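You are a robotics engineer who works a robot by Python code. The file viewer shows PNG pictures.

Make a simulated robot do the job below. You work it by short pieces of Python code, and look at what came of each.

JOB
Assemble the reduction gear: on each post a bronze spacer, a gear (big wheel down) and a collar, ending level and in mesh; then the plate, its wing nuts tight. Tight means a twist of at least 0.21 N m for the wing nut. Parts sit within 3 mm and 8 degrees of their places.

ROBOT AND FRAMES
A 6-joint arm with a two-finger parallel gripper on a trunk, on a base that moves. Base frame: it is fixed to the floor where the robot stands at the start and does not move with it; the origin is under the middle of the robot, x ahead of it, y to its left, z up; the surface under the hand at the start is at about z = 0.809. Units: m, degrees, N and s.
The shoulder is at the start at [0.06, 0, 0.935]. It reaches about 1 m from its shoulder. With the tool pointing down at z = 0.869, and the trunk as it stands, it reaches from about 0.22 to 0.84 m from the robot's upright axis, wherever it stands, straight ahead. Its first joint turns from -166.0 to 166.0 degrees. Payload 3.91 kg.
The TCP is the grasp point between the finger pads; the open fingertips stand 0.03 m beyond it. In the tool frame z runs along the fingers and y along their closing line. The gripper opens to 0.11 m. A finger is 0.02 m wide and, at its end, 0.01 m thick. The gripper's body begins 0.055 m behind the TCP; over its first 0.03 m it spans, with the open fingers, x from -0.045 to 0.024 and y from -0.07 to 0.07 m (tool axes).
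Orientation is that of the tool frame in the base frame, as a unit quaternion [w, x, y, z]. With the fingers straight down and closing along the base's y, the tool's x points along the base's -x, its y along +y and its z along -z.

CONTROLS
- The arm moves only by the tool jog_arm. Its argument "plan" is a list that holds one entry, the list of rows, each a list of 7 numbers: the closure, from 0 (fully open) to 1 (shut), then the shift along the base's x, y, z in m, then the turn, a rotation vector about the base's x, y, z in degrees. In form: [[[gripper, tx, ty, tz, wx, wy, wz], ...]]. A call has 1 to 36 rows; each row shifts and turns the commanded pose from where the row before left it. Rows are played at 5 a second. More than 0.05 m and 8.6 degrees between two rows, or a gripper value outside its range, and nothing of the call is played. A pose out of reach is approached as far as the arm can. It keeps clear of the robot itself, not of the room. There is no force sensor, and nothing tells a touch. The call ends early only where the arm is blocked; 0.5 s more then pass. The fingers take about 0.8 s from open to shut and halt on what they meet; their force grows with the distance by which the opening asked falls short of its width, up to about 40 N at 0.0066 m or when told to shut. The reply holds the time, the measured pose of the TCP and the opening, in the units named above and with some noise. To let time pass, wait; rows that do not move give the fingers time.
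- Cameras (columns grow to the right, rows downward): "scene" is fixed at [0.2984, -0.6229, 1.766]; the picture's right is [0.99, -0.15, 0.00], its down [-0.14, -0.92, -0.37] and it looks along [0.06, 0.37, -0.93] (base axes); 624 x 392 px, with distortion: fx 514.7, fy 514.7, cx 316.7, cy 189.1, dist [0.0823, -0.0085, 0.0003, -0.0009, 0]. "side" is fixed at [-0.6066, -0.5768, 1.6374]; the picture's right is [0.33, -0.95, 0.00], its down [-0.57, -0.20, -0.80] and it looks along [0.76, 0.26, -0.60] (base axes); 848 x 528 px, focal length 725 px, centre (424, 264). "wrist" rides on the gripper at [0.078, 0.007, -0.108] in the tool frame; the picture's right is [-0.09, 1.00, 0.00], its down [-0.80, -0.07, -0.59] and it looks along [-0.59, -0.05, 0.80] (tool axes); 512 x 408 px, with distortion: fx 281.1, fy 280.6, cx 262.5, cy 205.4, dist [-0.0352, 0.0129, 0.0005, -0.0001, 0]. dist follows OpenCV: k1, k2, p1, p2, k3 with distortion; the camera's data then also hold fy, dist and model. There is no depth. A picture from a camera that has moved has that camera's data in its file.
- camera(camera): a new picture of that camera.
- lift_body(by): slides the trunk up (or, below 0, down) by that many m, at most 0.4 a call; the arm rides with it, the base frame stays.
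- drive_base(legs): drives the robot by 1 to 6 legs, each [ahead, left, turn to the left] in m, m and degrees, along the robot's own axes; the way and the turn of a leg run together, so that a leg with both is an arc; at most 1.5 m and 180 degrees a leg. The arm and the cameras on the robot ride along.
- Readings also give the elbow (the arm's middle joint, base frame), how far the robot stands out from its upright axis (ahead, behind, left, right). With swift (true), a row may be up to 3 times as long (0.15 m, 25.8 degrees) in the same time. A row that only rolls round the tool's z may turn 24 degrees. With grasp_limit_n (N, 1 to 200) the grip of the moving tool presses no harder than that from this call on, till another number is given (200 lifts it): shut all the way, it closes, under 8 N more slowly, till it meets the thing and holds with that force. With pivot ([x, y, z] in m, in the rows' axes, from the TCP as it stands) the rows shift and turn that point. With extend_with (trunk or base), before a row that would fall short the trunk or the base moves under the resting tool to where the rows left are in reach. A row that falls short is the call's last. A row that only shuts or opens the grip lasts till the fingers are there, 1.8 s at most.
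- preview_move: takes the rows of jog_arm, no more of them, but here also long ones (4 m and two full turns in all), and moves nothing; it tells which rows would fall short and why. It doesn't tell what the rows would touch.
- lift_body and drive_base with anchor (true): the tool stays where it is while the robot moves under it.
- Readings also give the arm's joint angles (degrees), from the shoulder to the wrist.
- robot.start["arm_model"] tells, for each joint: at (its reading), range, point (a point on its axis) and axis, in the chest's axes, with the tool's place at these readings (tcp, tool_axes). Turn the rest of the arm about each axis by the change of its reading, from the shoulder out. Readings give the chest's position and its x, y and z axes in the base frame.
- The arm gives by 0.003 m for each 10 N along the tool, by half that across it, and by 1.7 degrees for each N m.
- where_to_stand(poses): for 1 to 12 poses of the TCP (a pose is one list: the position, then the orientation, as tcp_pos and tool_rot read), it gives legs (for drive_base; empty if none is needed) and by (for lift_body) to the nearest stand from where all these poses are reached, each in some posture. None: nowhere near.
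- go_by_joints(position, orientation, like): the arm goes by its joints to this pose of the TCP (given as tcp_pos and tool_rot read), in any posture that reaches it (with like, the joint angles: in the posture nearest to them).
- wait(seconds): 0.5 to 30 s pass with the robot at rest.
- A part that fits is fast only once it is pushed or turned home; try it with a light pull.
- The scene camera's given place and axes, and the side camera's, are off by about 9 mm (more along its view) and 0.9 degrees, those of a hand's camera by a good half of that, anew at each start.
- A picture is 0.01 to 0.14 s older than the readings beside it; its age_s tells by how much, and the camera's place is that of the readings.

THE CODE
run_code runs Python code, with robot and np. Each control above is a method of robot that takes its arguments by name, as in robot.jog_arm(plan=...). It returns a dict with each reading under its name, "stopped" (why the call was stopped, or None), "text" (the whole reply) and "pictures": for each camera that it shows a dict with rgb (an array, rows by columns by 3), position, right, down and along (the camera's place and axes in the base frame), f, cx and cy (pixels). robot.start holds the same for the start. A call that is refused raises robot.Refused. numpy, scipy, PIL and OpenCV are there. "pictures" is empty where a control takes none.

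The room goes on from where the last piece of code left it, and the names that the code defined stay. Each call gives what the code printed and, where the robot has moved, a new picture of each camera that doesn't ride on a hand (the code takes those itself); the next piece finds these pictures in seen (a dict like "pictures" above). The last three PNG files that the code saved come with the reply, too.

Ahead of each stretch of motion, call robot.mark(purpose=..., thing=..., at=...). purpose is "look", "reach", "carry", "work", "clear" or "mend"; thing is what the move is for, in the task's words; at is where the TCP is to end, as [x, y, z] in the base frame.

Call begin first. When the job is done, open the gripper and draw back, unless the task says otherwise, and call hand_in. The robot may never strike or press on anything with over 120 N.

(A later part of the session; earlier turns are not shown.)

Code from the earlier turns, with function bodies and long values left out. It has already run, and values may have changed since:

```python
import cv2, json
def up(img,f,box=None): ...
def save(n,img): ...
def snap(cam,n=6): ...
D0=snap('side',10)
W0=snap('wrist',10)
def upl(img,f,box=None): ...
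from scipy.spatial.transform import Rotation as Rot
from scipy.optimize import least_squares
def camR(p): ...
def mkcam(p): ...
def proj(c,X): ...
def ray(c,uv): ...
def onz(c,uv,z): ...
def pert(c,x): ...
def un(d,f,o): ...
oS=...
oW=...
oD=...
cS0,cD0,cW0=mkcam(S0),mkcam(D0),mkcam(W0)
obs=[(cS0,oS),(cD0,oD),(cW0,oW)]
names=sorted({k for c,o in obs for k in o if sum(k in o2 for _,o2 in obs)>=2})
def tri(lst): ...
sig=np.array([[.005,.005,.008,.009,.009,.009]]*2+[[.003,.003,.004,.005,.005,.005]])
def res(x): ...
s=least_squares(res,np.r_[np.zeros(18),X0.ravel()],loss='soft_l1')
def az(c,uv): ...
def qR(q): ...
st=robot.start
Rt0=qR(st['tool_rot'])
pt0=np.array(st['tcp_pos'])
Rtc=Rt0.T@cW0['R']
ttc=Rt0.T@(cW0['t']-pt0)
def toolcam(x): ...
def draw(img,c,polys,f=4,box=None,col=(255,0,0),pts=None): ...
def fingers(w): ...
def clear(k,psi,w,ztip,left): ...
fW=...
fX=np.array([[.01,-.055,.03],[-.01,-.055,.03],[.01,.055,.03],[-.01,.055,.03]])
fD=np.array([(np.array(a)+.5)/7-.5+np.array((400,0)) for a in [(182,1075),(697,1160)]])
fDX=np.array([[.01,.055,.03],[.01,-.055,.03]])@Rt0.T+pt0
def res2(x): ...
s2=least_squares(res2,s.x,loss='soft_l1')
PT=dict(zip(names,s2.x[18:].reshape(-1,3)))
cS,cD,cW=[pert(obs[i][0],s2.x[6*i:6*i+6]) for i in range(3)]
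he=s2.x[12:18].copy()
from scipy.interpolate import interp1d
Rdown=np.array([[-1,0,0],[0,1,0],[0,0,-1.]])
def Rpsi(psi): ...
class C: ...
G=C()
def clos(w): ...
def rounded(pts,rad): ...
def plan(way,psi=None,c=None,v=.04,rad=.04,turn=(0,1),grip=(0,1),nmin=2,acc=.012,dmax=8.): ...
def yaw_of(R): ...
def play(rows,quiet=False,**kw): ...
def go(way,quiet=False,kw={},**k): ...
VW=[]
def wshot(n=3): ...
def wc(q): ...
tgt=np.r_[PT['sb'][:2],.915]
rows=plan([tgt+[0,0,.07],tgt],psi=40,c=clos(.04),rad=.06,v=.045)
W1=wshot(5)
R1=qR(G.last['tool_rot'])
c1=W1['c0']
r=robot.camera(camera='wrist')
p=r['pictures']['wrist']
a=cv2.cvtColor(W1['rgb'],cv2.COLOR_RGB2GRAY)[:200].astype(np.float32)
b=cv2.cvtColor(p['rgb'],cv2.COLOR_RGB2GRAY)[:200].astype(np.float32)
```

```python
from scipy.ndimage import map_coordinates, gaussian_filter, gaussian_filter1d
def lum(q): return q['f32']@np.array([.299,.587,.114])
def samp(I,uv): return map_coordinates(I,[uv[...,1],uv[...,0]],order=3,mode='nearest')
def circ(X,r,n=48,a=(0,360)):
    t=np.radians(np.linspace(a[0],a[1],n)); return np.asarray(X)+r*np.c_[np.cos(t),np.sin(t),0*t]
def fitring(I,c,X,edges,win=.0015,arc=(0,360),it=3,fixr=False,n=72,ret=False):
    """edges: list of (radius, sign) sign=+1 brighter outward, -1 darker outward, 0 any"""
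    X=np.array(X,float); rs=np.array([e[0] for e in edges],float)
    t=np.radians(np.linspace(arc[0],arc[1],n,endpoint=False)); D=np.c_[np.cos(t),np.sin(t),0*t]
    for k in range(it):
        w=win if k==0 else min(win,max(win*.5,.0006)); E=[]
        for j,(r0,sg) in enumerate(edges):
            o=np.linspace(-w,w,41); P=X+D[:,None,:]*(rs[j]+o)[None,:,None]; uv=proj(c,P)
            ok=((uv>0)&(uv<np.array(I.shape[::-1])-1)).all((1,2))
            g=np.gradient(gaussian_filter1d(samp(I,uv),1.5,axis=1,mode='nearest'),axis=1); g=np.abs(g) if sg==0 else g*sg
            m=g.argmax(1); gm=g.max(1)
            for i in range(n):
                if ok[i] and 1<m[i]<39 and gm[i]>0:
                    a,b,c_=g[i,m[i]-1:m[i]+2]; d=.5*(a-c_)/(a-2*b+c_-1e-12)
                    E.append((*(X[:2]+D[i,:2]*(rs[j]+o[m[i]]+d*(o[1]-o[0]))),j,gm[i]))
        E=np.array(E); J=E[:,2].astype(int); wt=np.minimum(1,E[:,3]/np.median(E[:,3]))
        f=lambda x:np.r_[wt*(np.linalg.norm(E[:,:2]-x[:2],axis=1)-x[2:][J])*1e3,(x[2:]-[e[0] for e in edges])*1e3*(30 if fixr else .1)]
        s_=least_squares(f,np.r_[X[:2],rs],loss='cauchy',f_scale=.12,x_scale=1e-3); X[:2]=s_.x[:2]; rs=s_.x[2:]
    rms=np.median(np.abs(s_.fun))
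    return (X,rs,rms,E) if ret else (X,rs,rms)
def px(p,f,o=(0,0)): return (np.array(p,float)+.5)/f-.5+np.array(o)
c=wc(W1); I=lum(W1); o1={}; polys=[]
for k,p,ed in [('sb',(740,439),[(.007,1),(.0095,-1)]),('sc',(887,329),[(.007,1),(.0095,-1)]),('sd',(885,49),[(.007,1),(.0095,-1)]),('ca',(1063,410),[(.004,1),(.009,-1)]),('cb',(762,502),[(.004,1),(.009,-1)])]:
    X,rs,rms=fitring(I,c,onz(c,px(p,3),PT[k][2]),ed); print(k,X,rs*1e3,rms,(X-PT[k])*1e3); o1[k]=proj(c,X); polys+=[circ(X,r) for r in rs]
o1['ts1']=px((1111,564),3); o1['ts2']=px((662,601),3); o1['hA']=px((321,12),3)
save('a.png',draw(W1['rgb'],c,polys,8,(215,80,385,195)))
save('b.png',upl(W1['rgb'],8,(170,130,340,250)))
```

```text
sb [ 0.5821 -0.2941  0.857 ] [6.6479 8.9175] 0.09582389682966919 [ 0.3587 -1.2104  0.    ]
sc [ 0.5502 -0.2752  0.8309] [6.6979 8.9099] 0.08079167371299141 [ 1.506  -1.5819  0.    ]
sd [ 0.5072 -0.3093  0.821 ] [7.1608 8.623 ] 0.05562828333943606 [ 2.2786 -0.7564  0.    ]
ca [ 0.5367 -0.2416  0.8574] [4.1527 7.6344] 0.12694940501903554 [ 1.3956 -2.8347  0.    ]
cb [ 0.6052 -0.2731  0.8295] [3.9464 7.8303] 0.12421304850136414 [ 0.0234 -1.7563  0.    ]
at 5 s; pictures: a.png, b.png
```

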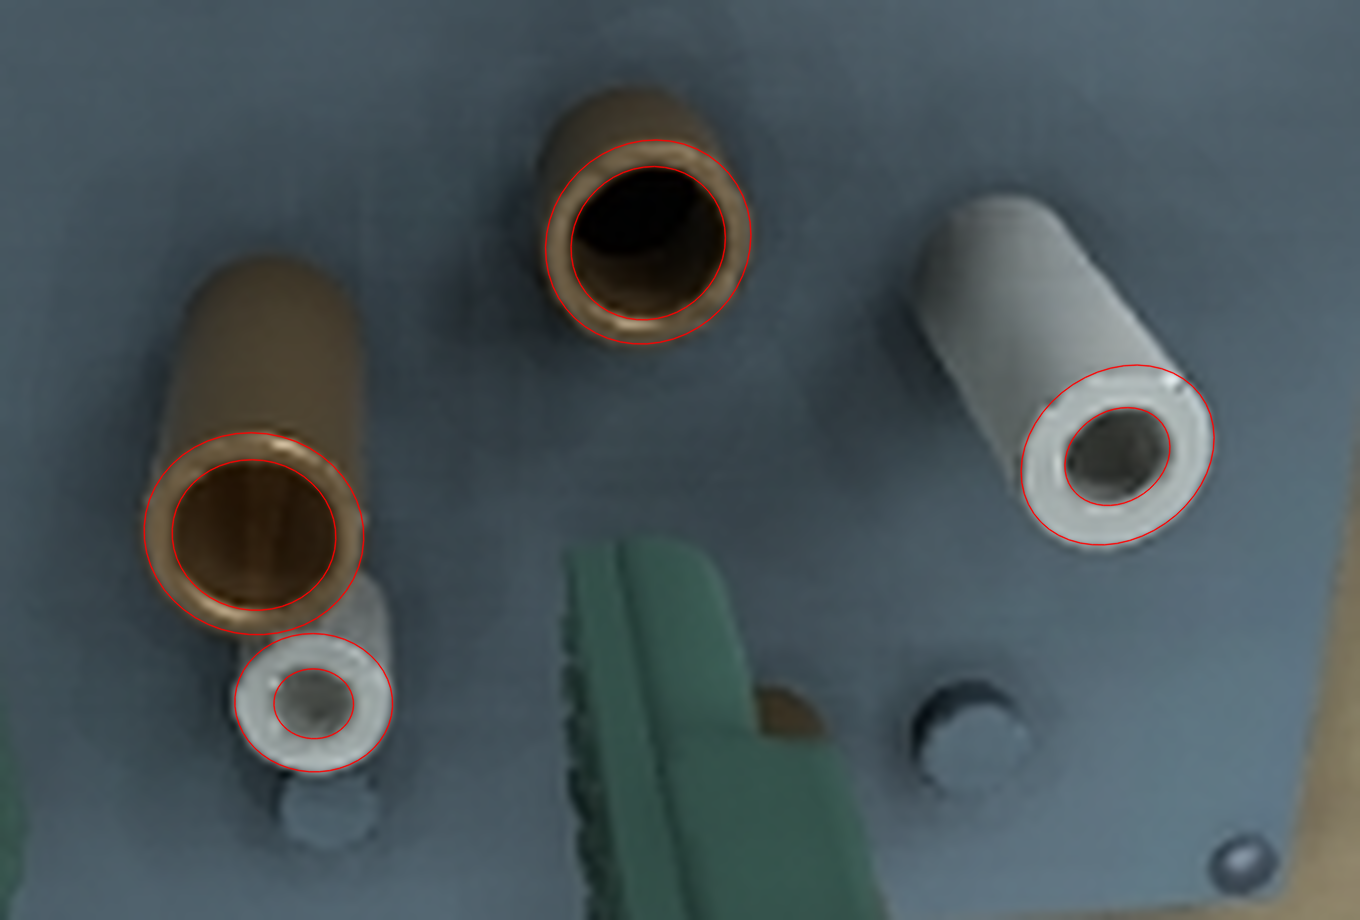

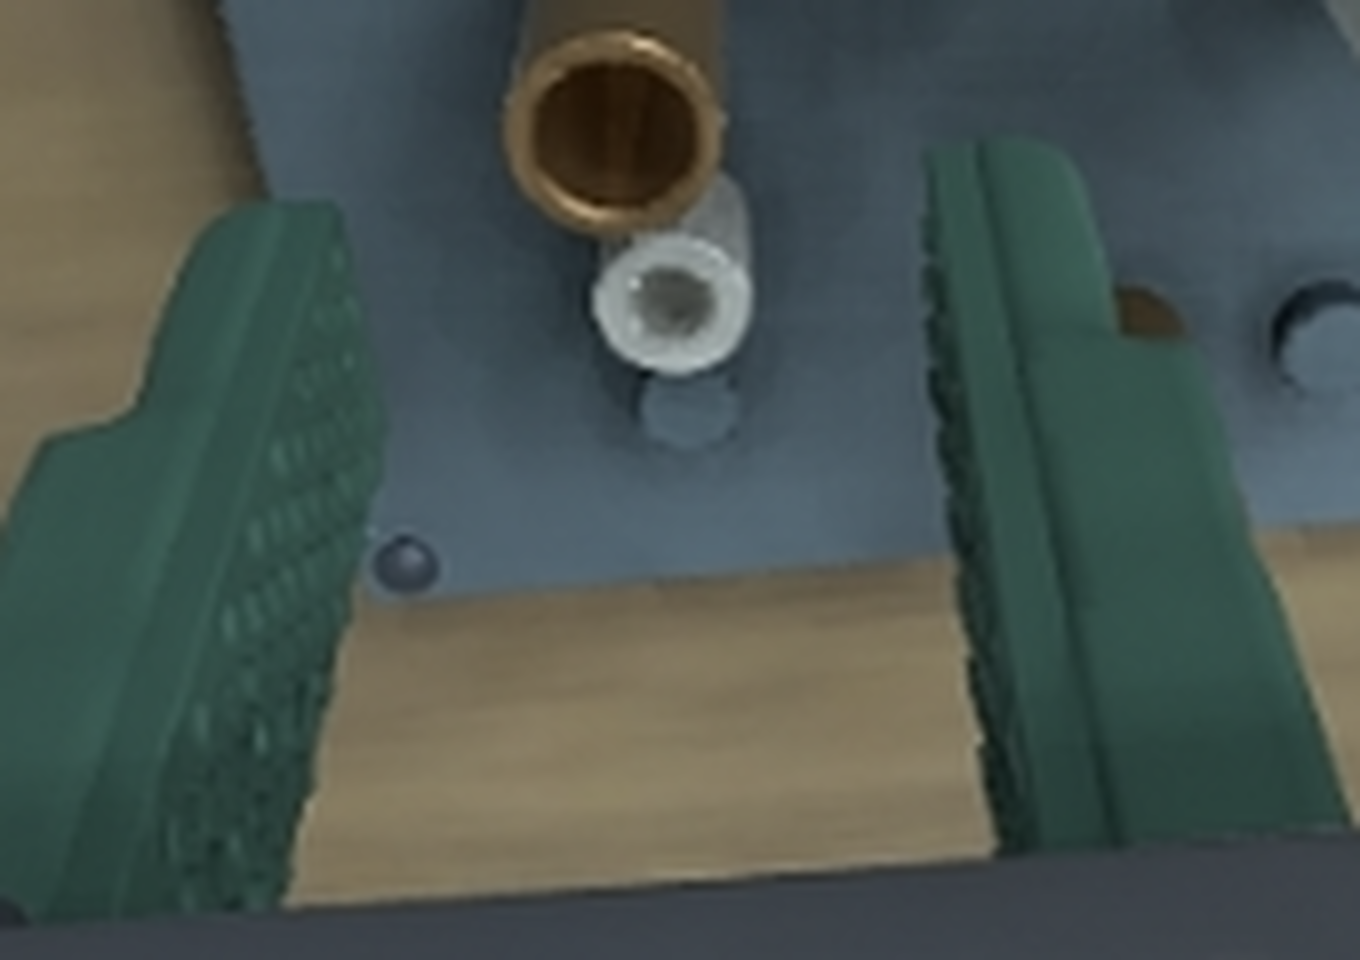

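```python
from scipy.sparse import lil_matrix
ttc=np.array([.0776,.007,-.108])
def toolcam(x):
    c=dict(cW0); c['R']=Rtc; c['t']=ttc; return pert(c,x)
def setpose(q):
    c=q['c0']; q['Rt']=c['R']@Rtc.T; q['pt']=c['t']-q['Rt']@ttc
W0['c0']=cW0; W0['cmd']=(pt0.copy(),0.); W0['tcp']=pt0; W0['w']=.11; W0['Rr']=Rt0; W0['o']={k:(v,.35) for k,v in oW.items()}
W1['Rr']=R1; W1['o']={k:(v,.25 if k[0] in 'sc' else .4) for k,v in o1.items()}
VW=[W0,W1]
for q in VW: setpose(q)
def prior(q):
    p=(q['cmd'][0]+q['tcp']+q['pt'])/3
    R=Rot.from_matrix([q['Rt'],q['Rr'],Rpsi(q['cmd'][1])]).mean().as_matrix(); return p,R
def vcam(q,h=None,d=None):
    h=he if h is None else h; d=q.get('d',np.zeros(6)) if d is None else d
    p,R=q['prior']; p=p+d[:3]; R=Rot.from_rotvec(d[3:]).as_matrix()@R
    t=toolcam(h); c=dict(t); c['R']=R@t['R']; c['t']=p+R@t['t']; c['Rt']=R; c['pt']=p; return c
def wshot(n=3,keep=True):
    q=snap('wrist',n); q['c0']=mkcam(q); setpose(q)
    q['cmd']=(G.p.copy(),G.psi); q['w']=G.last['width']; q['tcp']=np.array(G.last['tcp_pos']); q['Rr']=qR(G.last['tool_rot']); q['o']={}; q['prior']=prior(q); q['I']=lum(q)
    if keep: VW.append(q)
    return q
for q in VW: q['prior']=prior(q); q['I']=lum(q)
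FO=[(fW[0],-.055,1),(fW[1],-.055,-1),(fW[2],.055,1),(fW[3],.055,-1),(px((336,203),8,(170,130)),-.02,1),(px((928,150),8,(170,130)),.02,1)]
PT['ts2']=onz(cS,oS['ts2'],.8117)
LEVEL=[['g1','g2','g3','g4','g5'],['A','B','C','D'],['P1','P2','P3','P4','P5'],['bsA','bsB','bsC','bsD'],['hA','hB','hD','h1','h2','h3'],['ts1','ts2','ts3','ns1','ns2','ns3'],['sa','cc'],['sb','ca'],['sc','cb'],['sd','ce'],['se','cd']]
B=C(); B.xs=s2.x[:12].copy(); B.fp=np.array([.009,0.]); he=s2.x[12:18].copy(); B.extra=lambda P,h:[]
FIX=[(cS0,{k:(v,.3) for k,v in oS.items()}),(cD0,{k:(v,.3) for k,v in oD.items()})]
def BA(verbose=True):
    global he,cS,cD
    V=[q for q in VW if q['o']]; N=sorted(PT); ix={k:i for i,k in enumerate(N)}; Xp=np.array([PT[k] for k in N])
    def pk(o): 
        ks=[k for k in o if k in ix]; return [ix[k] for k in ks],np.array([o[k][0] for k in ks]),np.array([o[k][1] for k in ks])[:,None]
    OF=[pk(o) for _,o in FIX]; OV=[pk(q['o']) for q in V]; nv=len(V)
    def f(x):
        h=x[12:18]; X=x[20+6*nv:].reshape(-1,3); r=[(x[:18].reshape(3,6)/sig).ravel(),(x[18:20]-[.0093,0])/[.0007,.0005],((X-Xp)/.05).ravel()]
        for i in range(2):
            j,uv,sg=OF[i]; r.append(((proj(pert(FIX[i][0],x[6*i:6*i+6]),X[j])-uv)/sg).ravel())
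        for i,q in enumerate(V):
            d=x[20+6*i:26+6*i]; j,uv,sg=OV[i]; r.append(((proj(vcam(q,h,d),X[j])-uv)/sg).ravel()); r.append(d/[.0007,.0007,.0007,.002,.002,.003])
        tc=toolcam(h)
        r.append(((proj(tc,np.array([[s_*x[18],y+np.sign(y)*x[19],.03] for _,y,s_ in FO]))-np.array([a for a,_,_ in FO]))/.4).ravel())
        r.append(((proj(pert(cD0,x[6:12]),fDX)-fD)/.8).ravel())
        for ks in LEVEL:
            z=X[[ix[k] for k in ks],2]; r.append((z-z.mean())/.0002)
        r.append(np.array(B.extra({k:X[i] for k,i in ix.items()},h),float))
        return np.concatenate(r)
    x0=np.r_[B.xs,he,B.fp,np.concatenate([q.get('d',np.zeros(6)) for q in V]),Xp.ravel()]
    s_=least_squares(f,x0,loss='soft_l1',f_scale=1.5,x_scale=1e-3,max_nfev=40); x=s_.x
    B.xs=x[:12]; he=x[12:18].copy(); B.fp=x[18:20]; cS=pert(cS0,x[:6]); cD=pert(cD0,x[6:12])
    for i,q in enumerate(V): q['d']=x[20+6*i:26+6*i]
    for k,X in zip(N,x[20+6*nv:].reshape(-1,3)): PT[k]=X
    cov=np.linalg.inv(s_.jac.T@s_.jac); B.sd=np.sqrt(np.diag(cov))
    if verbose:
        print('cost',round(s_.cost,1),'he',he,'sd',B.sd[12:18],'cam',toolcam(he)['t'],'fp',B.fp)
        for q in V[-6:]:
            c=vcam(q); e=np.array([proj(c,PT[k])-v[0] for k,v in q['o'].items() if k in PT])
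            print(' view rms %.2f max %.2f'%(np.sqrt((e**2).mean()),np.abs(e).max()),'true-cmd',np.round((c['pt']-q['cmd'][0])*1e3,2),'-tcp',np.round((c['pt']-q['tcp'])*1e3,2),'-cam',np.round((c['pt']-q['pt'])*1e3,2),'rot-cmd',np.round(Rot.from_matrix(c['Rt']@Rpsi(q['cmd'][1]).T).as_rotvec(degrees=True),2))
BA()
c=vcam(W1); print('sb in tool',c['Rt'].T@(PT['sb']-c['pt']), PT['sb']-c['pt'])
for k in ['sb','sa','sc','sd','se','ts1','P5','bsC']: print(k,PT[k])
```

```text
cost 33.6 he [ 0.0064  0.0019 -0.0054 -0.0078  0.0005  0.01  ] sd [0.0005 0.0005 0.0008 0.0026 0.0026 0.0018] cam [ 0.0787  0.0135 -0.1134] fp [0.0095 0.0007]
 view rms 0.17 max 0.65 true-cmd [ 0.52 -0.63  0.23] -tcp [ 0.52 -0.63  0.23] -cam [-0.36  1.01 -1.05] rot-cmd [ 0.07 -0.03 -0.14]
 view rms 0.03 max 0.06 true-cmd [-0.17  0.19  0.53] -tcp [ 0.09  1.36 -0.07] -cam [-0.24 -0.37  0.47] rot-cmd [0.09 0.07 0.19]
sb in tool [-0.0017 -0.0038  0.061 ] [ 0.0037 -0.0017 -0.061 ]
sb [ 0.5852 -0.2945  0.8545]
sa [ 0.5948 -0.2235  0.8454]
sc [ 0.5525 -0.2748  0.8274]
sd [ 0.5079 -0.31    0.8181]
se [ 0.4907 -0.3735  0.8364]
ts1 [ 0.5731 -0.1655  0.8087]
P5 [ 0.2318 -0.3053  0.8898]
bsC [ 0.2784 -0.3484  0.8095]
at 5 s; pictures: none, as the robot has not moved
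```

```python
def off(q): return vcam(q)['pt']-q['cmd'][0]
tgt=np.r_[PT['sb'][:2],.8645]-off(W1)
go([tgt+[0,0,.028],tgt],v=.02,acc=.008,rad=.015)
W2=wshot(4)
SP=[(.0067,1),(.009,-1)]; CO=[(.004,1),(.0078,-1)]
def ringobs(q,ks,sg=.25,show=True,**kw):
    c=vcam(q); polys=[]
    for k in ks:
        X,rs,rms=fitring(q['I'],c,PT[k],SP if k[0]=='s' else CO,**kw); q['o'][k]=(proj(c,X),sg); polys+=[circ(X,r) for r in rs]
        if show: print(k,np.round(rs*1e3,2),round(rms,3),np.round((X-PT[k])*1e3,2))
    return polys
def fing(q): c=vcam(q); return [np.array(f)@c['Rt'].T+c['pt'] for f in fingers(q['w'])]
pl=ringobs(W2,['sb','sc','ca'])
save('a.png',draw(W2['rgb'],vcam(W2),pl+fing(W2),4,(100,0,460,280),pts=[PT[k] for k in ['sb','sc','ca','cb','sa','ts1','ts2']]))
```

```text
t 6.2 n 5 cmd [ 0.5854 -0.2947  0.864 ] 40.0 err mm [ 0.89 -0.33  0.63] rot [0.07 0.15 0.35] w 0.0402 j [23.1, 48.2, 0.0, 65.2, 0.0, 66.8, -63.3] chest z 0.9341 
sb [6.88 9.22] 0.084 [ 0.96 -0.47  0.  ]
sc [6.9  9.15] 0.084 [ 1.03 -0.69  0.  ]
ca [4.29 7.89] 0.14 [ 1.01 -0.78  0.  ]
at 6 s; pictures: scene, side, a.png
```

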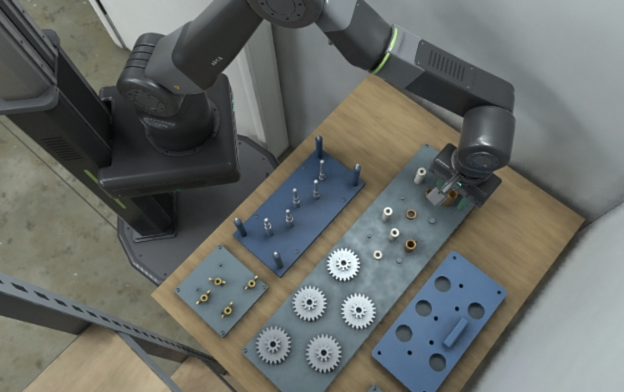

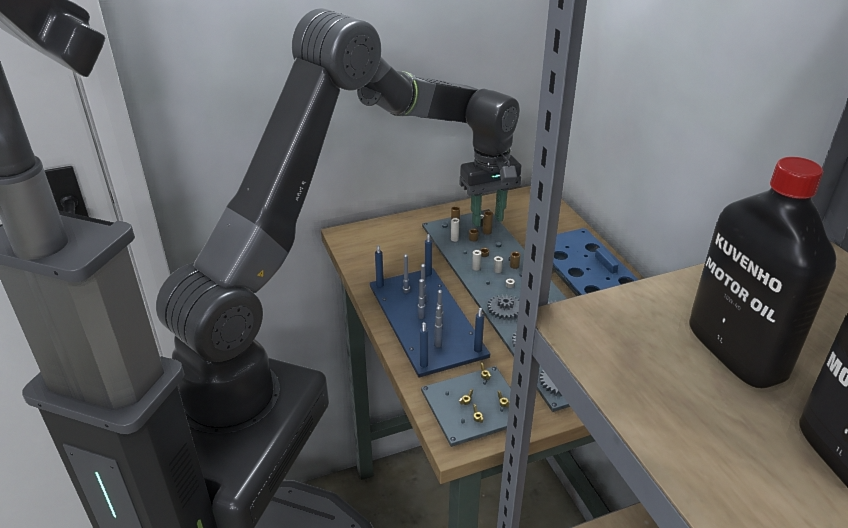

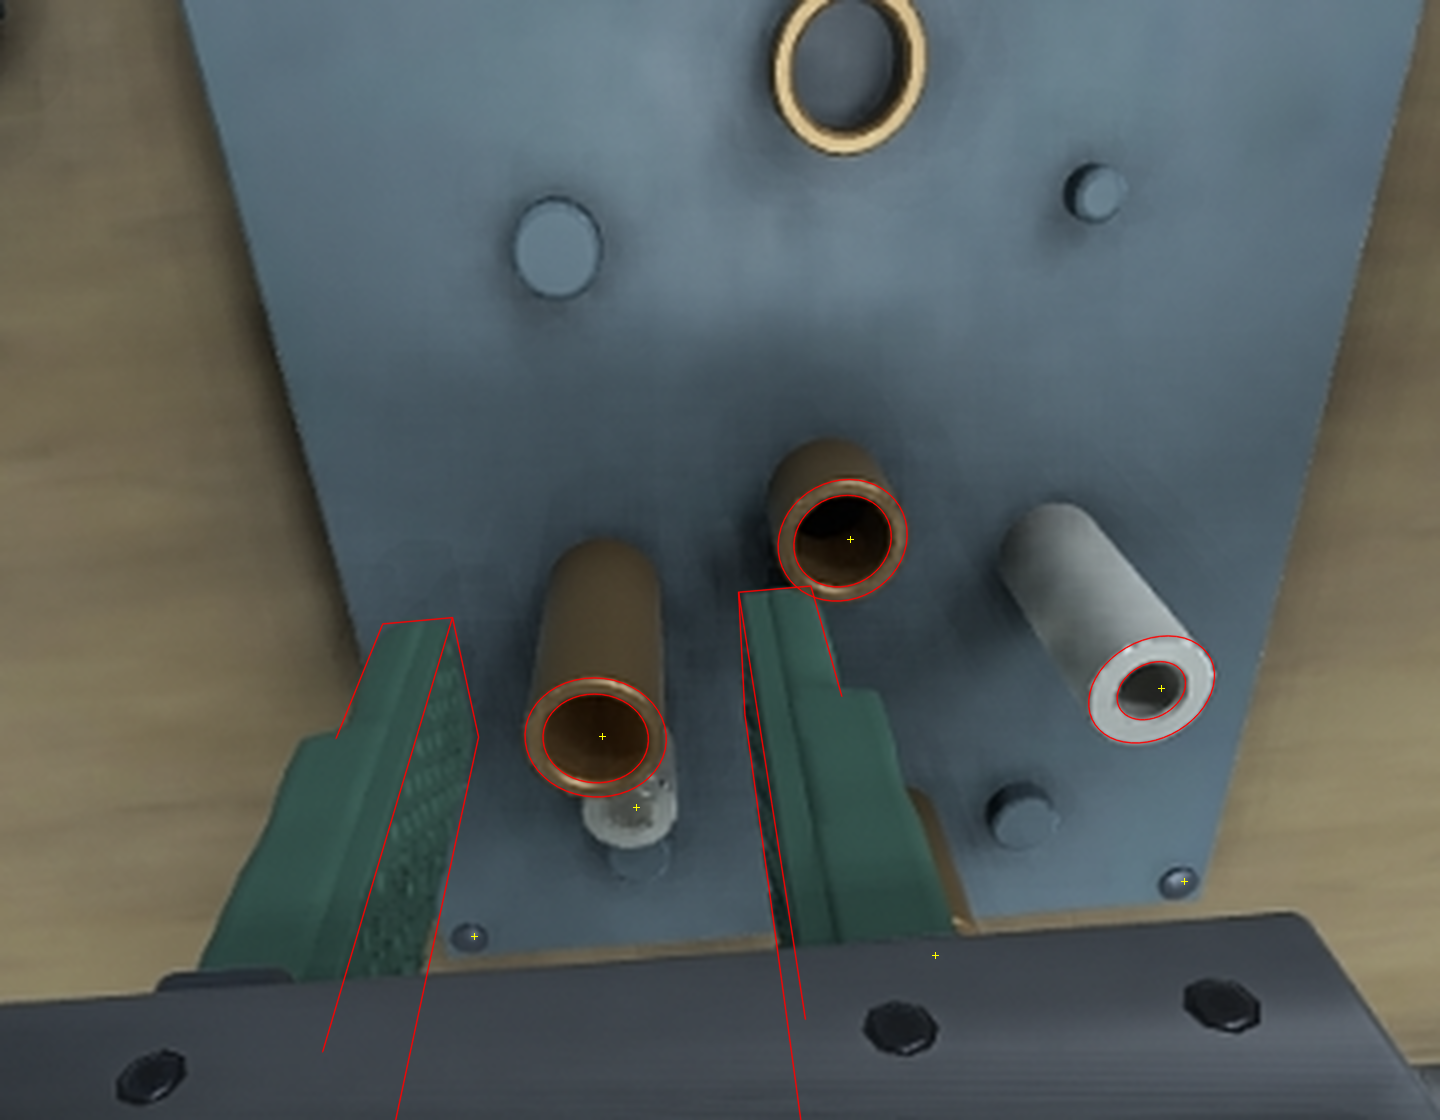

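```python
W2['o']['ts1']=(px((1178,882),4,(100,0)),.4); W2['o']['ts2']=(px((469,938),4,(100,0)),.4)
ringobs(W2,['sd'],arc=(-60,140))
BA()
c=vcam(W2); print('sb in tool',c['Rt'].T@(PT['sb']-c['pt']), PT['sb'])
```

```text
sd [7.42 8.88] 0.044 [ 1.12 -0.48  0.  ]
cost 34.4 he [ 0.0064  0.0018 -0.0053 -0.0082  0.0003  0.0101] sd [0.0004 0.0004 0.0008 0.0025 0.0024 0.0018] cam [ 0.0787  0.0136 -0.1133] fp [0.0095 0.0007]
 view rms 0.17 max 0.65 true-cmd [ 0.56 -0.65  0.28] -tcp [ 0.56 -0.65  0.28] -cam [-0.33  0.99 -1.01] rot-cmd [ 0.07 -0.03 -0.14]
 view rms 0.05 max 0.11 true-cmd [ 0.32 -0.01  0.4 ] -tcp [ 0.58  1.16 -0.2 ] -cam [ 0.24 -0.57  0.35] rot-cmd [0.08 0.05 0.19]
 view rms 0.04 max 0.09 true-cmd [0.18 0.34 1.09] -tcp [-0.71  0.67  0.47] -cam [-1.09 -0.34 -1.38] rot-cmd [0.09 0.1  0.16]
sb in tool [-0.0001 -0.0004  0.0111] [ 0.586  -0.2946  0.854 ]
at 6 s; pictures: none, as the robot has not moved
```

```python
def grip(c,lim=None,quiet=False):
    return play([[c,0,0,0,0,0,0]],quiet,**({} if lim is None else dict(grasp_limit_n=lim)))
grip(1.,15)
def inhand(q,z,ed,xy=(0,0),**kw):
    # ring seen in the tool frame (tool z known); works in a frame with z flipped up
    t=toolcam(he); c=dict(t); c['R']=Rdown@t['R']; c['t']=Rdown@t['t']
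    X,rs,rms=fitring(q['I'],c,Rdown@np.array([xy[0],xy[1],z]),ed,**kw); return Rdown@X,rs,rms
W=wshot(3,False); print(inhand(W2,.0111,SP),inhand(W,.0111,SP))
assert .014<G.last['width']<.02
tgt=np.r_[PT['P5'][:2],.961]
robot.mark(purpose='carry',thing='longest bronze spacer to its post',at=[*map(float,PT['P5'][:2]),.8655])
go([np.r_[G.p[:2],.985],np.r_[tgt[:2],.985],tgt],rad=[.07,.03],v=.045)
W3=wshot(5); print(inhand(W3,.0111,SP))
save('a.png',draw(W3['rgb'],vcam(W3),fing(W3),3,(0,0,512,300),pts=[PT[k] for k in ['P1','P2','P3','P4','P5','A','B','C','D','bsA','bsB','bsC','bsD','g1','g2','ns1','ns2','n2','n1']]))
save('b.png',upl(W3['rgb'],9,(190,80,320,220)))
```

```text
t 8.9 n 1 cmd [ 0.5854 -0.2947  0.864 ] 40.0 err mm [ 0.49 -0.23  0.83] rot [-0.11 -0.04 -0.01] w 0.0174 j [23.0, 48.0, 0.0, 65.4, -0.1, 66.4, -63.1] chest z 0.9341 
(array([-0.0002, -0.0004,  0.0111]), array([0.0069, 0.0093]), np.float64(0.08916038581486488)) (array([-0.0009,  0.    ,  0.0111]), array([0.0068, 0.009 ]), np.float64(0.12877873953393126))
t 13.3 n 15 cmd [ 0.232  -0.3054  0.961 ] 40.0 err mm [-0.9  -0.88  2.8 ] rot [ 0.25 -0.03  0.13] w 0.0174 j [50.1, 11.9, 0.0, 103.2, 0.1, 65.0, -90.2] chest z 0.9351 
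(array([-0.0011,  0.0002,  0.0111]), array([0.007 , 0.0092]), np.float64(0.11273739573906436))
at 13 s; pictures: scene, side, a.png, b.png
```

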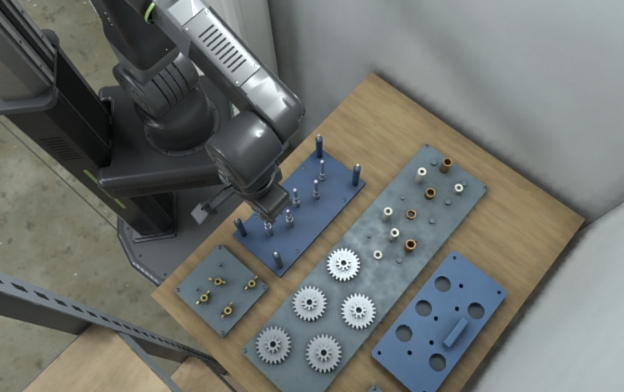

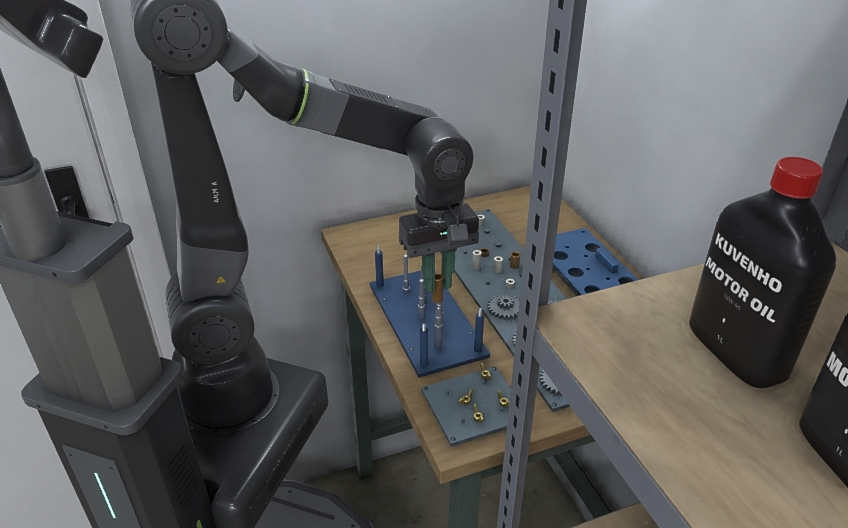

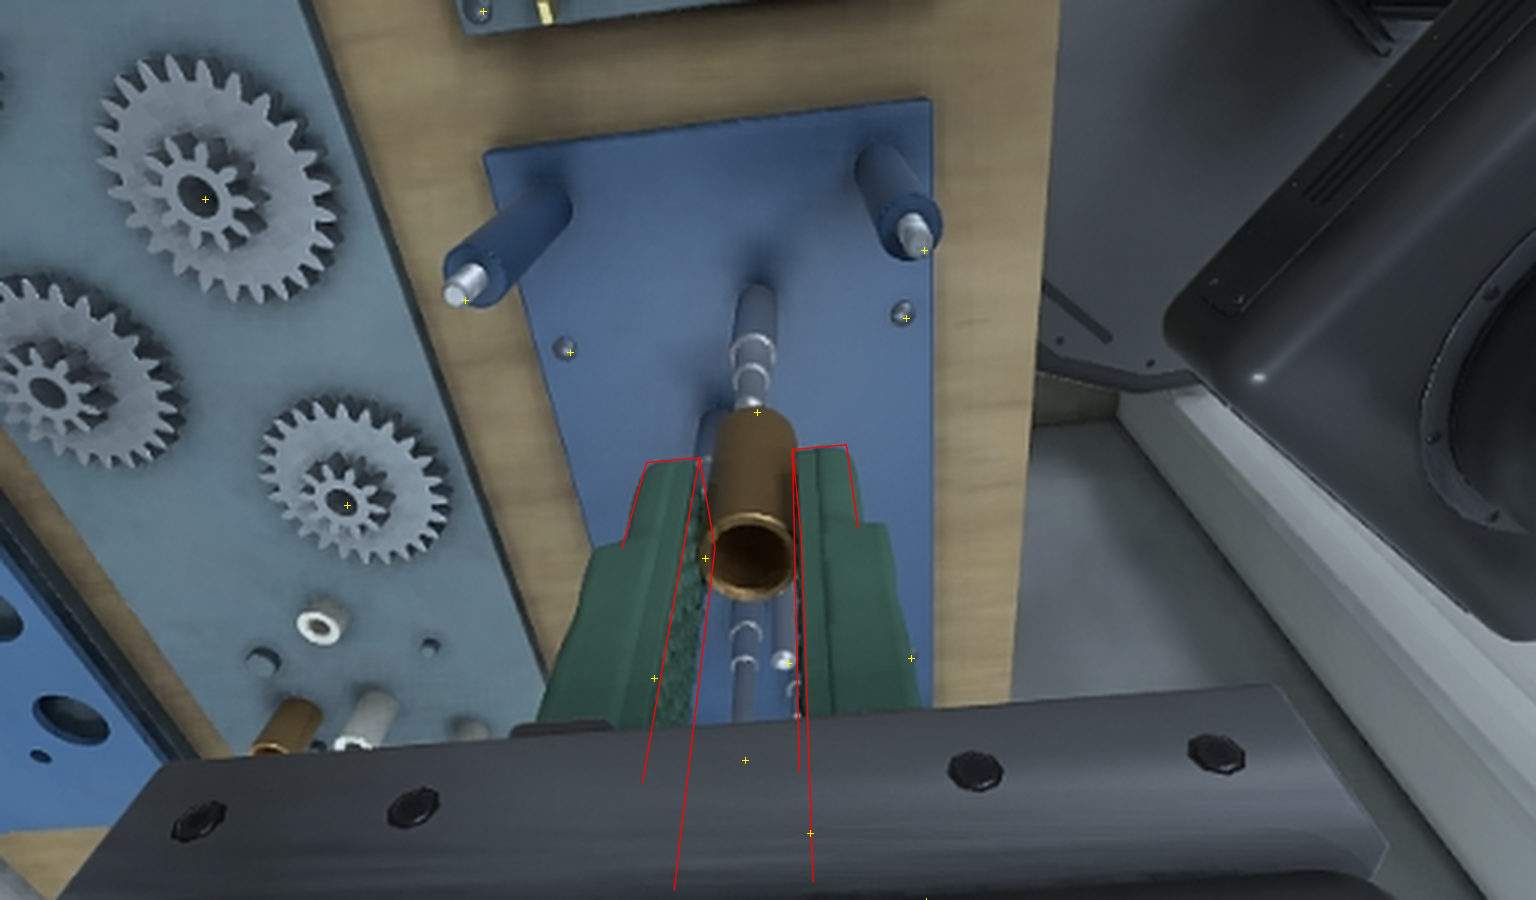

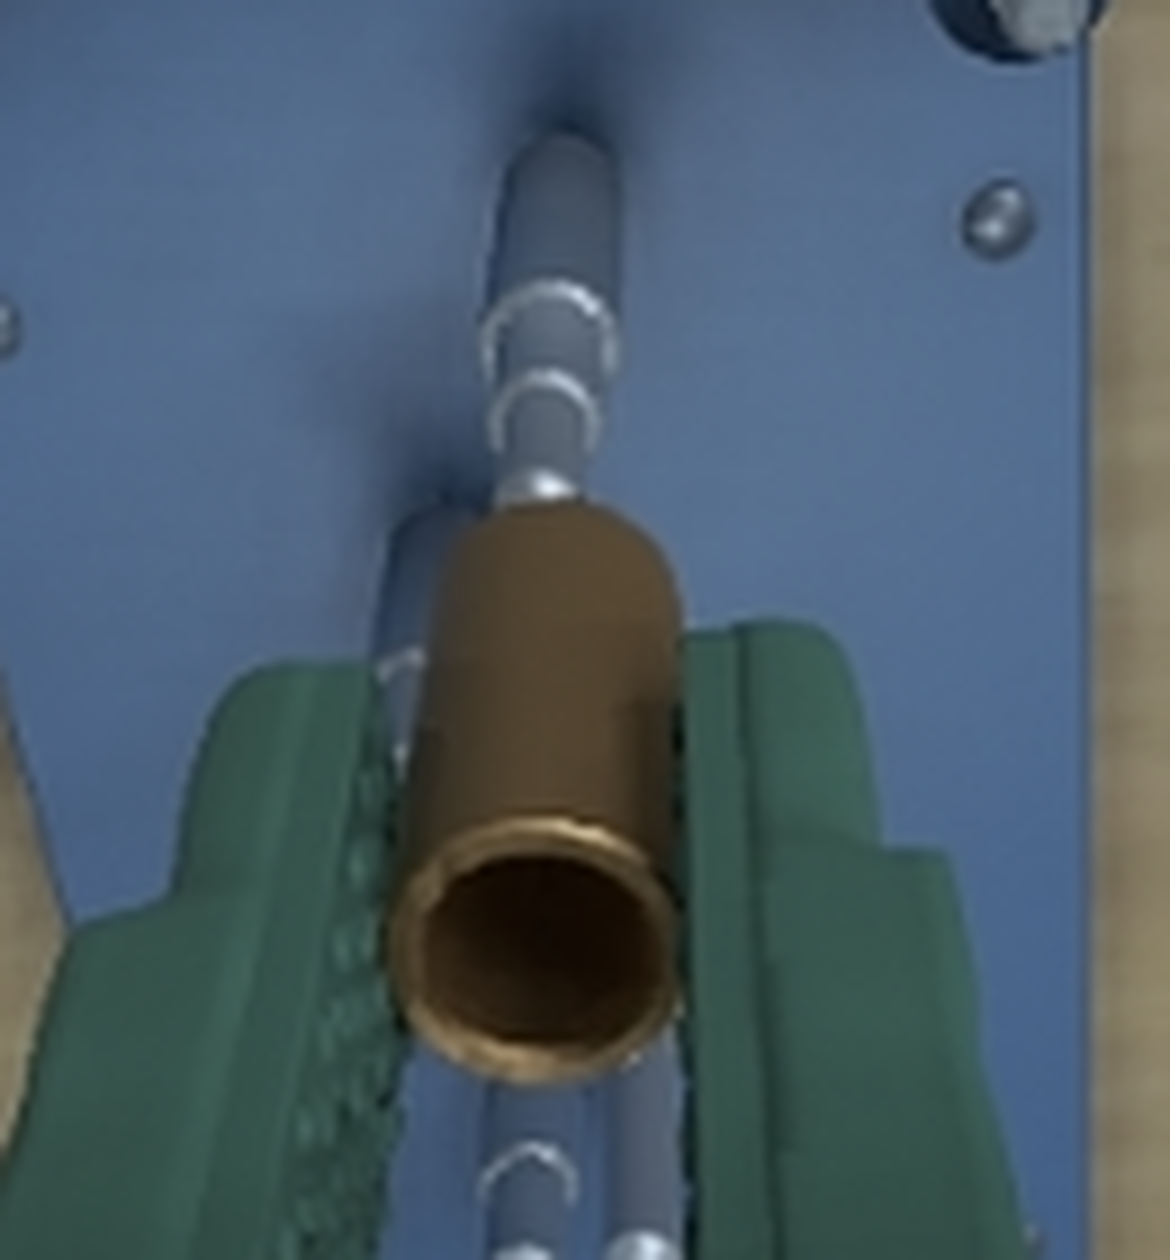

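```python
def tiles(q,items,half=16,f=9,cols=5,c=None,polys=None):
    c=c or vcam(q); T=[]; org={}
    for k in items:
        X=PT[k] if isinstance(k,str) else k[1]; nm=k if isinstance(k,str) else k[0]
        u=np.round(proj(c,X)).astype(int); pad=cv2.copyMakeBorder(q['rgb'],60,60,60,60,cv2.BORDER_CONSTANT)
        if not(-20<u[0]<q['rgb'].shape[1]+20 and -20<u[1]<q['rgb'].shape[0]+20): continue
        o=u-half; im=upl(pad[o[1]+60:o[1]+60+2*half,o[0]+60:o[0]+60+2*half],f).copy()
        p=(proj(c,X)-o+.5)*f-.5; cv2.drawMarker(im,tuple(np.round(p).astype(int)),(255,255,0),cv2.MARKER_CROSS,7,1)
        for P in (polys or []):
            uv=(proj(c,np.array(P))-o+.5)*f-.5
            if np.abs(uv).max()<3000: cv2.polylines(im,[np.round(uv*16).astype(np.int32)],False,(255,0,0),1,cv2.LINE_AA,4)
        cv2.putText(im,nm,(4,16),0,.55,(255,255,0),1); n=len(T); org[nm]=(o,np.array([n%cols,n//cols])*2*half*f,f); T.append(im)
    while len(T)%cols: T.append(np.zeros_like(T[0]))
    q['org']=org
    return np.vstack([np.hstack(T[i:i+cols]) for i in range(0,len(T),cols)])
def tp(q,k,p): o,b,f=q['org'][k]; return (np.array(p)-b+.5)/f-.5+o
save('a.png',tiles(W3,['C','D','bsC','bsD','g1','g2','g3','ce','P2','ns2',('P5a',PT['P5']-[0,0,.035]),'h3'],half=18,f=10,cols=4))
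```

```text
at 13 s; pictures: a.png
```

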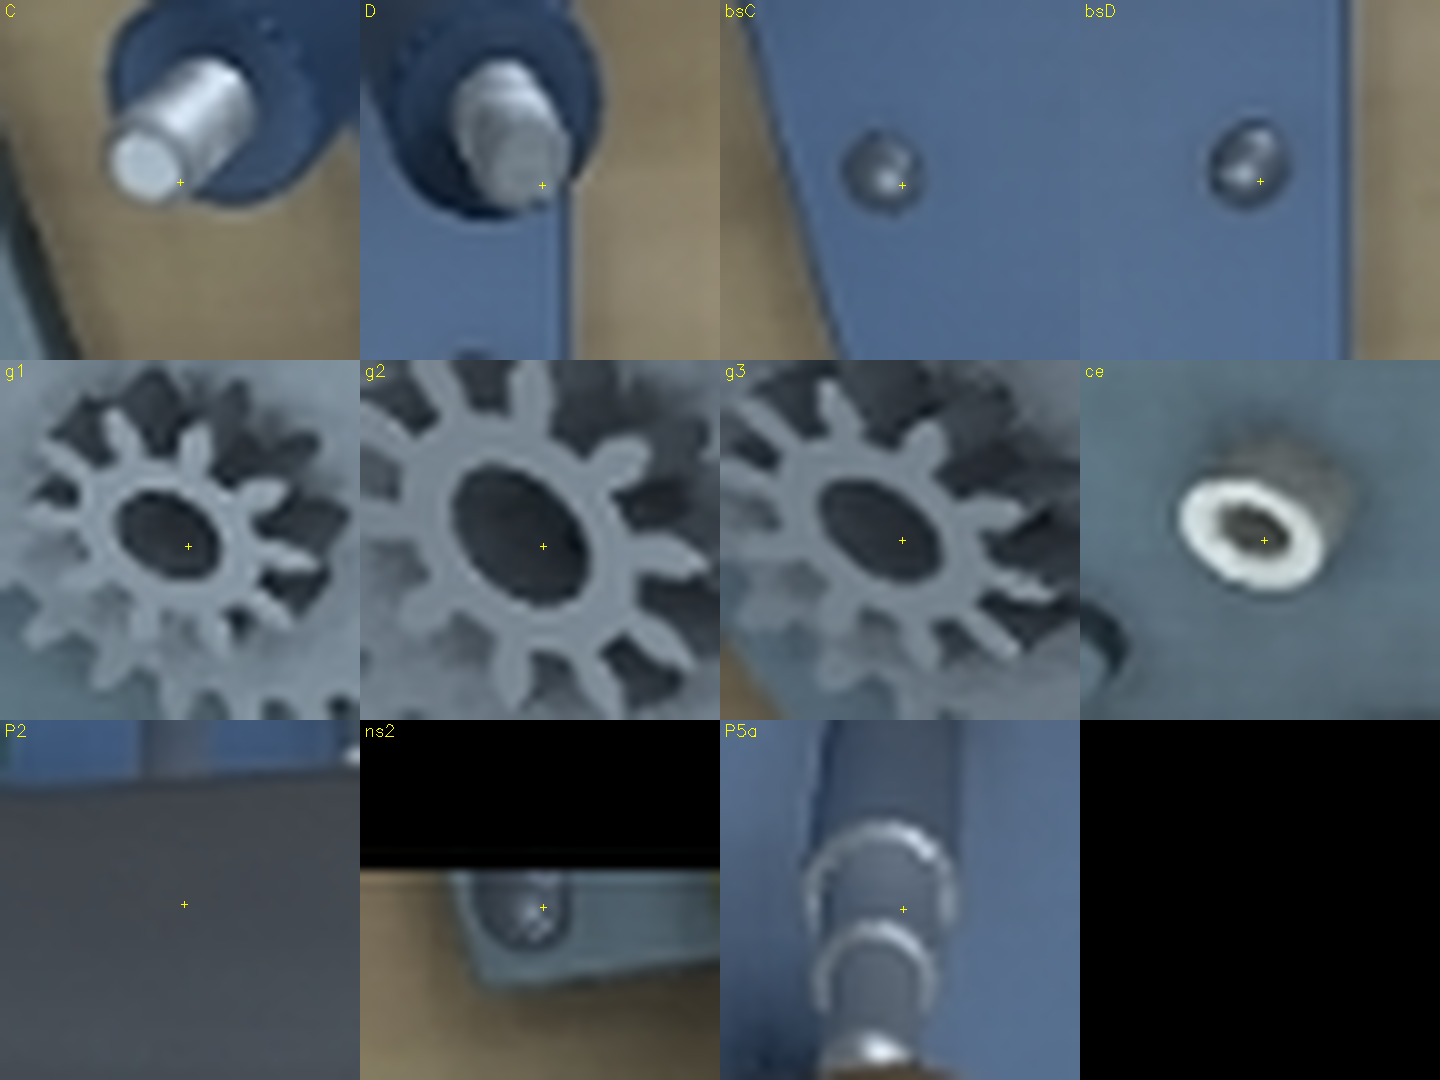

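```python
def fitridge(I,c,X,r0,half=95,win=.0012,it=3,n=40,fixr=True):
    X=np.array(X,float); v=c['t']-X; a0=np.degrees(np.arctan2(v[1],v[0]))
    t=np.radians(np.linspace(a0-half,a0+half,n)); D=np.c_[np.cos(t),np.sin(t),0*t]; r=r0
    for k in range(it):
        w=win if k==0 else .0008; o=np.linspace(-w,w,41); P=X+D[:,None,:]*(r+o)[None,:,None]; g=gaussian_filter1d(samp(I,proj(c,P)),3,axis=1,mode='nearest')
        m=g.argmax(1); ok=(m>0)&(m<40); E=X[:2]+D[ok,:2]*(r+o[m[ok]])[:,None]
        f=lambda x:np.r_[(np.linalg.norm(E-x[:2],axis=1)-x[2])*1e3,(x[2]-r0)*1e3*(10 if fixr else .1)]
        s_=least_squares(f,np.r_[X[:2],r],loss='cauchy',f_scale=.15,x_scale=1e-3); X[:2]=s_.x[:2]; r=s_.x[2]
    return X,r,np.median(np.abs(s_.fun)),ok.mean()
q=W3
for k,p in dict(C=(145,167),D=(525,163),bsC=(885,171),bsD=(1249,165),ns2=(523,903)).items(): q['o'][k]=(tp(q,k,p),.4)
q['o']['P3']=(px((783,660),3),.7)
c=vcam(q)
for k,p in dict(g1=(168,536),g2=(522,535),g3=(881,531)).items():
    X,rs,rms=fitring(q['I'],c,onz(c,tp(q,k,p),PT[k][2]),[(.0052,1)]); print(k,rs,rms); q['o'][k]=(proj(c,X),.25)
X,rs,rms=fitring(q['I'],c,onz(c,tp(q,'ce',(1253,532)),PT['ce'][2]),CO); print(rs,rms); q['o']['ce']=(proj(c,X),.3)
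BA()
c=vcam(q)
pl=[]
for nm,z,r0,p in [('a',.8545,.0053,(880,898)),('b',.872,.004,(875,985))]:
    X,r_,rms,ok=fitridge(q['I'],c,onz(c,tp(q,'P5a',p),z),r0,fixr=False); print(nm,X,r_,rms,ok,(X-PT['P5'])*1e3); pl.append(circ(X,r_))
for k in ['P1','P2','P3','P4','P5','A','B','C','D','bsC']: print(k,PT[k])
def postmodel(k,h):
    X=PT[k]; z0=.8085
    return [circ([X[0],X[1],z0],.006),circ([X[0],X[1],z0+h],.006),circ([X[0],X[1],z0+h+.018],.0045),circ(X,.003)]
save('a.png',draw(q['rgb'],c,pl,14,(225,85,280,145)))
save('b.png',draw(D0['rgb'],cD,sum([postmodel('P%d'%i,.001+.009*i) for i in range(1,6)],[]),12,(395,245,460,355)))
```

```text
g1 [0.0052] 0.07329621951773878
g2 [0.0053] 0.04269252849723078
g3 [0.0052] 0.050644513714126656
[0.0042 0.0079] 0.15127737008450992
cost 38.9 he [ 0.0065  0.0017 -0.0051 -0.0086  0.0002  0.0092] sd [0.0004 0.0004 0.0008 0.0022 0.0021 0.0017] cam [ 0.0787  0.0136 -0.1132] fp [0.0095 0.0006]
 view rms 0.19 max 0.64 true-cmd [ 0.51 -0.96  0.35] -tcp [ 0.51 -0.96  0.35] -cam [-0.38  0.68 -0.94] rot-cmd [ 0.05 -0.02 -0.08]
 view rms 0.05 max 0.12 true-cmd [ 0.31 -0.14  0.41] -tcp [ 0.57  1.03 -0.19] -cam [ 0.24 -0.7   0.36] rot-cmd [0.07 0.05 0.21]
 view rms 0.05 max 0.10 true-cmd [0.22 0.19 1.07] -tcp [-0.67  0.52  0.45] -cam [-1.05 -0.49 -1.4 ] rot-cmd [0.09 0.1  0.19]
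 view rms 0.12 max 0.30 true-cmd [-0.56  0.53  1.61] -tcp [ 0.34  1.42 -1.19] -cam [ 0.2   1.16 -0.48] rot-cmd [ 0.21 -0.04  0.01]
a [ 0.2324 -0.3064  0.8545] 0.005434426616973686 0.08812169807270123 1.0 [  0.3123  -0.3064 -34.6625]
b [ 0.2324 -0.3063  0.872 ] 0.004005610162322499 0.040148915522847904 1.0 [  0.3559  -0.1972 -17.1625]
P1 [ 0.3498 -0.2062  0.8891]
P2 [ 0.3322 -0.2443  0.8891]
P3 [ 0.2913 -0.2561  0.8891]
P4 [ 0.2738 -0.2949  0.8891]
P5 [ 0.232  -0.3061  0.8892]
A [ 0.3507 -0.154   0.8963]
B [ 0.4137 -0.2267  0.8963]
C [ 0.2432 -0.372   0.8963]
D [ 0.1808 -0.2991  0.8963]
bsC [ 0.2787 -0.3493  0.8087]
at 13 s; pictures: a.png, b.png
```

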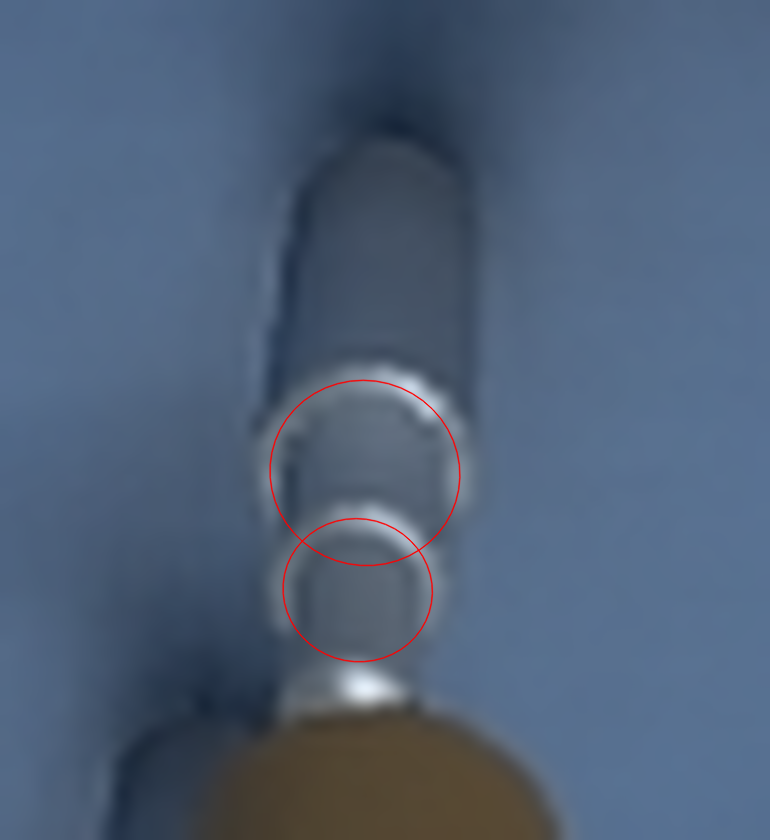

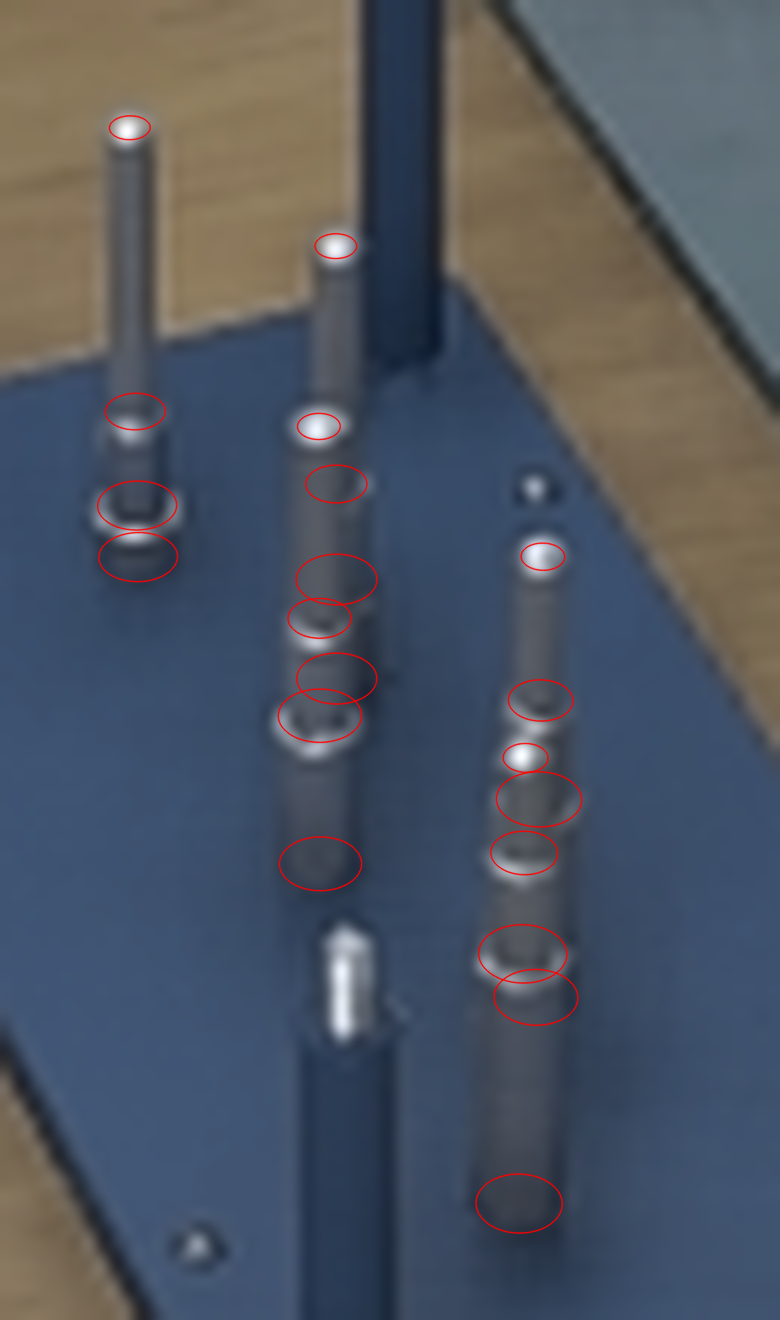

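```python
def chan(q,w): return q['f32']@np.array(w,float)
def tcam():
    t=toolcam(he); c=dict(t); c['R']=Rdown@t['R']; c['t']=Rdown@t['t']; return c
pl=[]
for q in (W2,W,W3):
    qq={'I':chan(q,[1,0,-1])}
    a=inhand(qq,.0111+.0455,[(.009,-1)],arc=(90,270),fixr=True); b=inhand(q,.0111,SP); a2=inhand(q,.0111+.0455,[(.009,1)],arc=(90,270),fixr=True)
    print('bottom',a,a2,'top',b)
pl=[circ(Rdown@a[0],.009),circ(Rdown@b[0],.009)]
save('a.png',draw(W3['rgb'],tcam(),pl,12,(215,120,290,210)))
c=vcam(W3); print(c['Rt'].T@(np.array([.2326,-.3061,.889])-c['pt']),c['Rt'].T@(np.array([.2326,-.3061,.8535])-c['pt']))
```

```text
bottom (array([-0.0004, -0.0006,  0.0566]), array([0.009]), np.float64(0.042019193453988586)) (array([0.0001, 0.0002, 0.0566]), array([0.009]), np.float64(0.22579551662905967)) top (array([-0.0002, -0.0004,  0.0111]), array([0.0069, 0.0093]), np.float64(0.09375782025398093))
bottom (array([-0.001 , -0.0001,  0.0566]), array([0.009]), np.float64(0.05311847183171554)) (array([0.0013, 0.0006, 0.0566]), array([0.009]), np.float64(0.2848138232827272)) top (array([-0.0009,  0.    ,  0.0111]), array([0.0068, 0.009 ]), np.float64(0.1263263890090204))
bottom (array([-0.0009, -0.0001,  0.0566]), array([0.009]), np.float64(0.034108862582576574)) (array([-0.0008, -0.0001,  0.0566]), array([0.009]), np.float64(0.04734996202229551)) top (array([-0.0011,  0.0002,  0.0111]), array([0.007 , 0.0092]), np.float64(0.1129057694344033))
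[ 0.0001 -0.0019  0.0736] [ 0.0002 -0.0019  0.1091]
at 13 s; pictures: a.png
```

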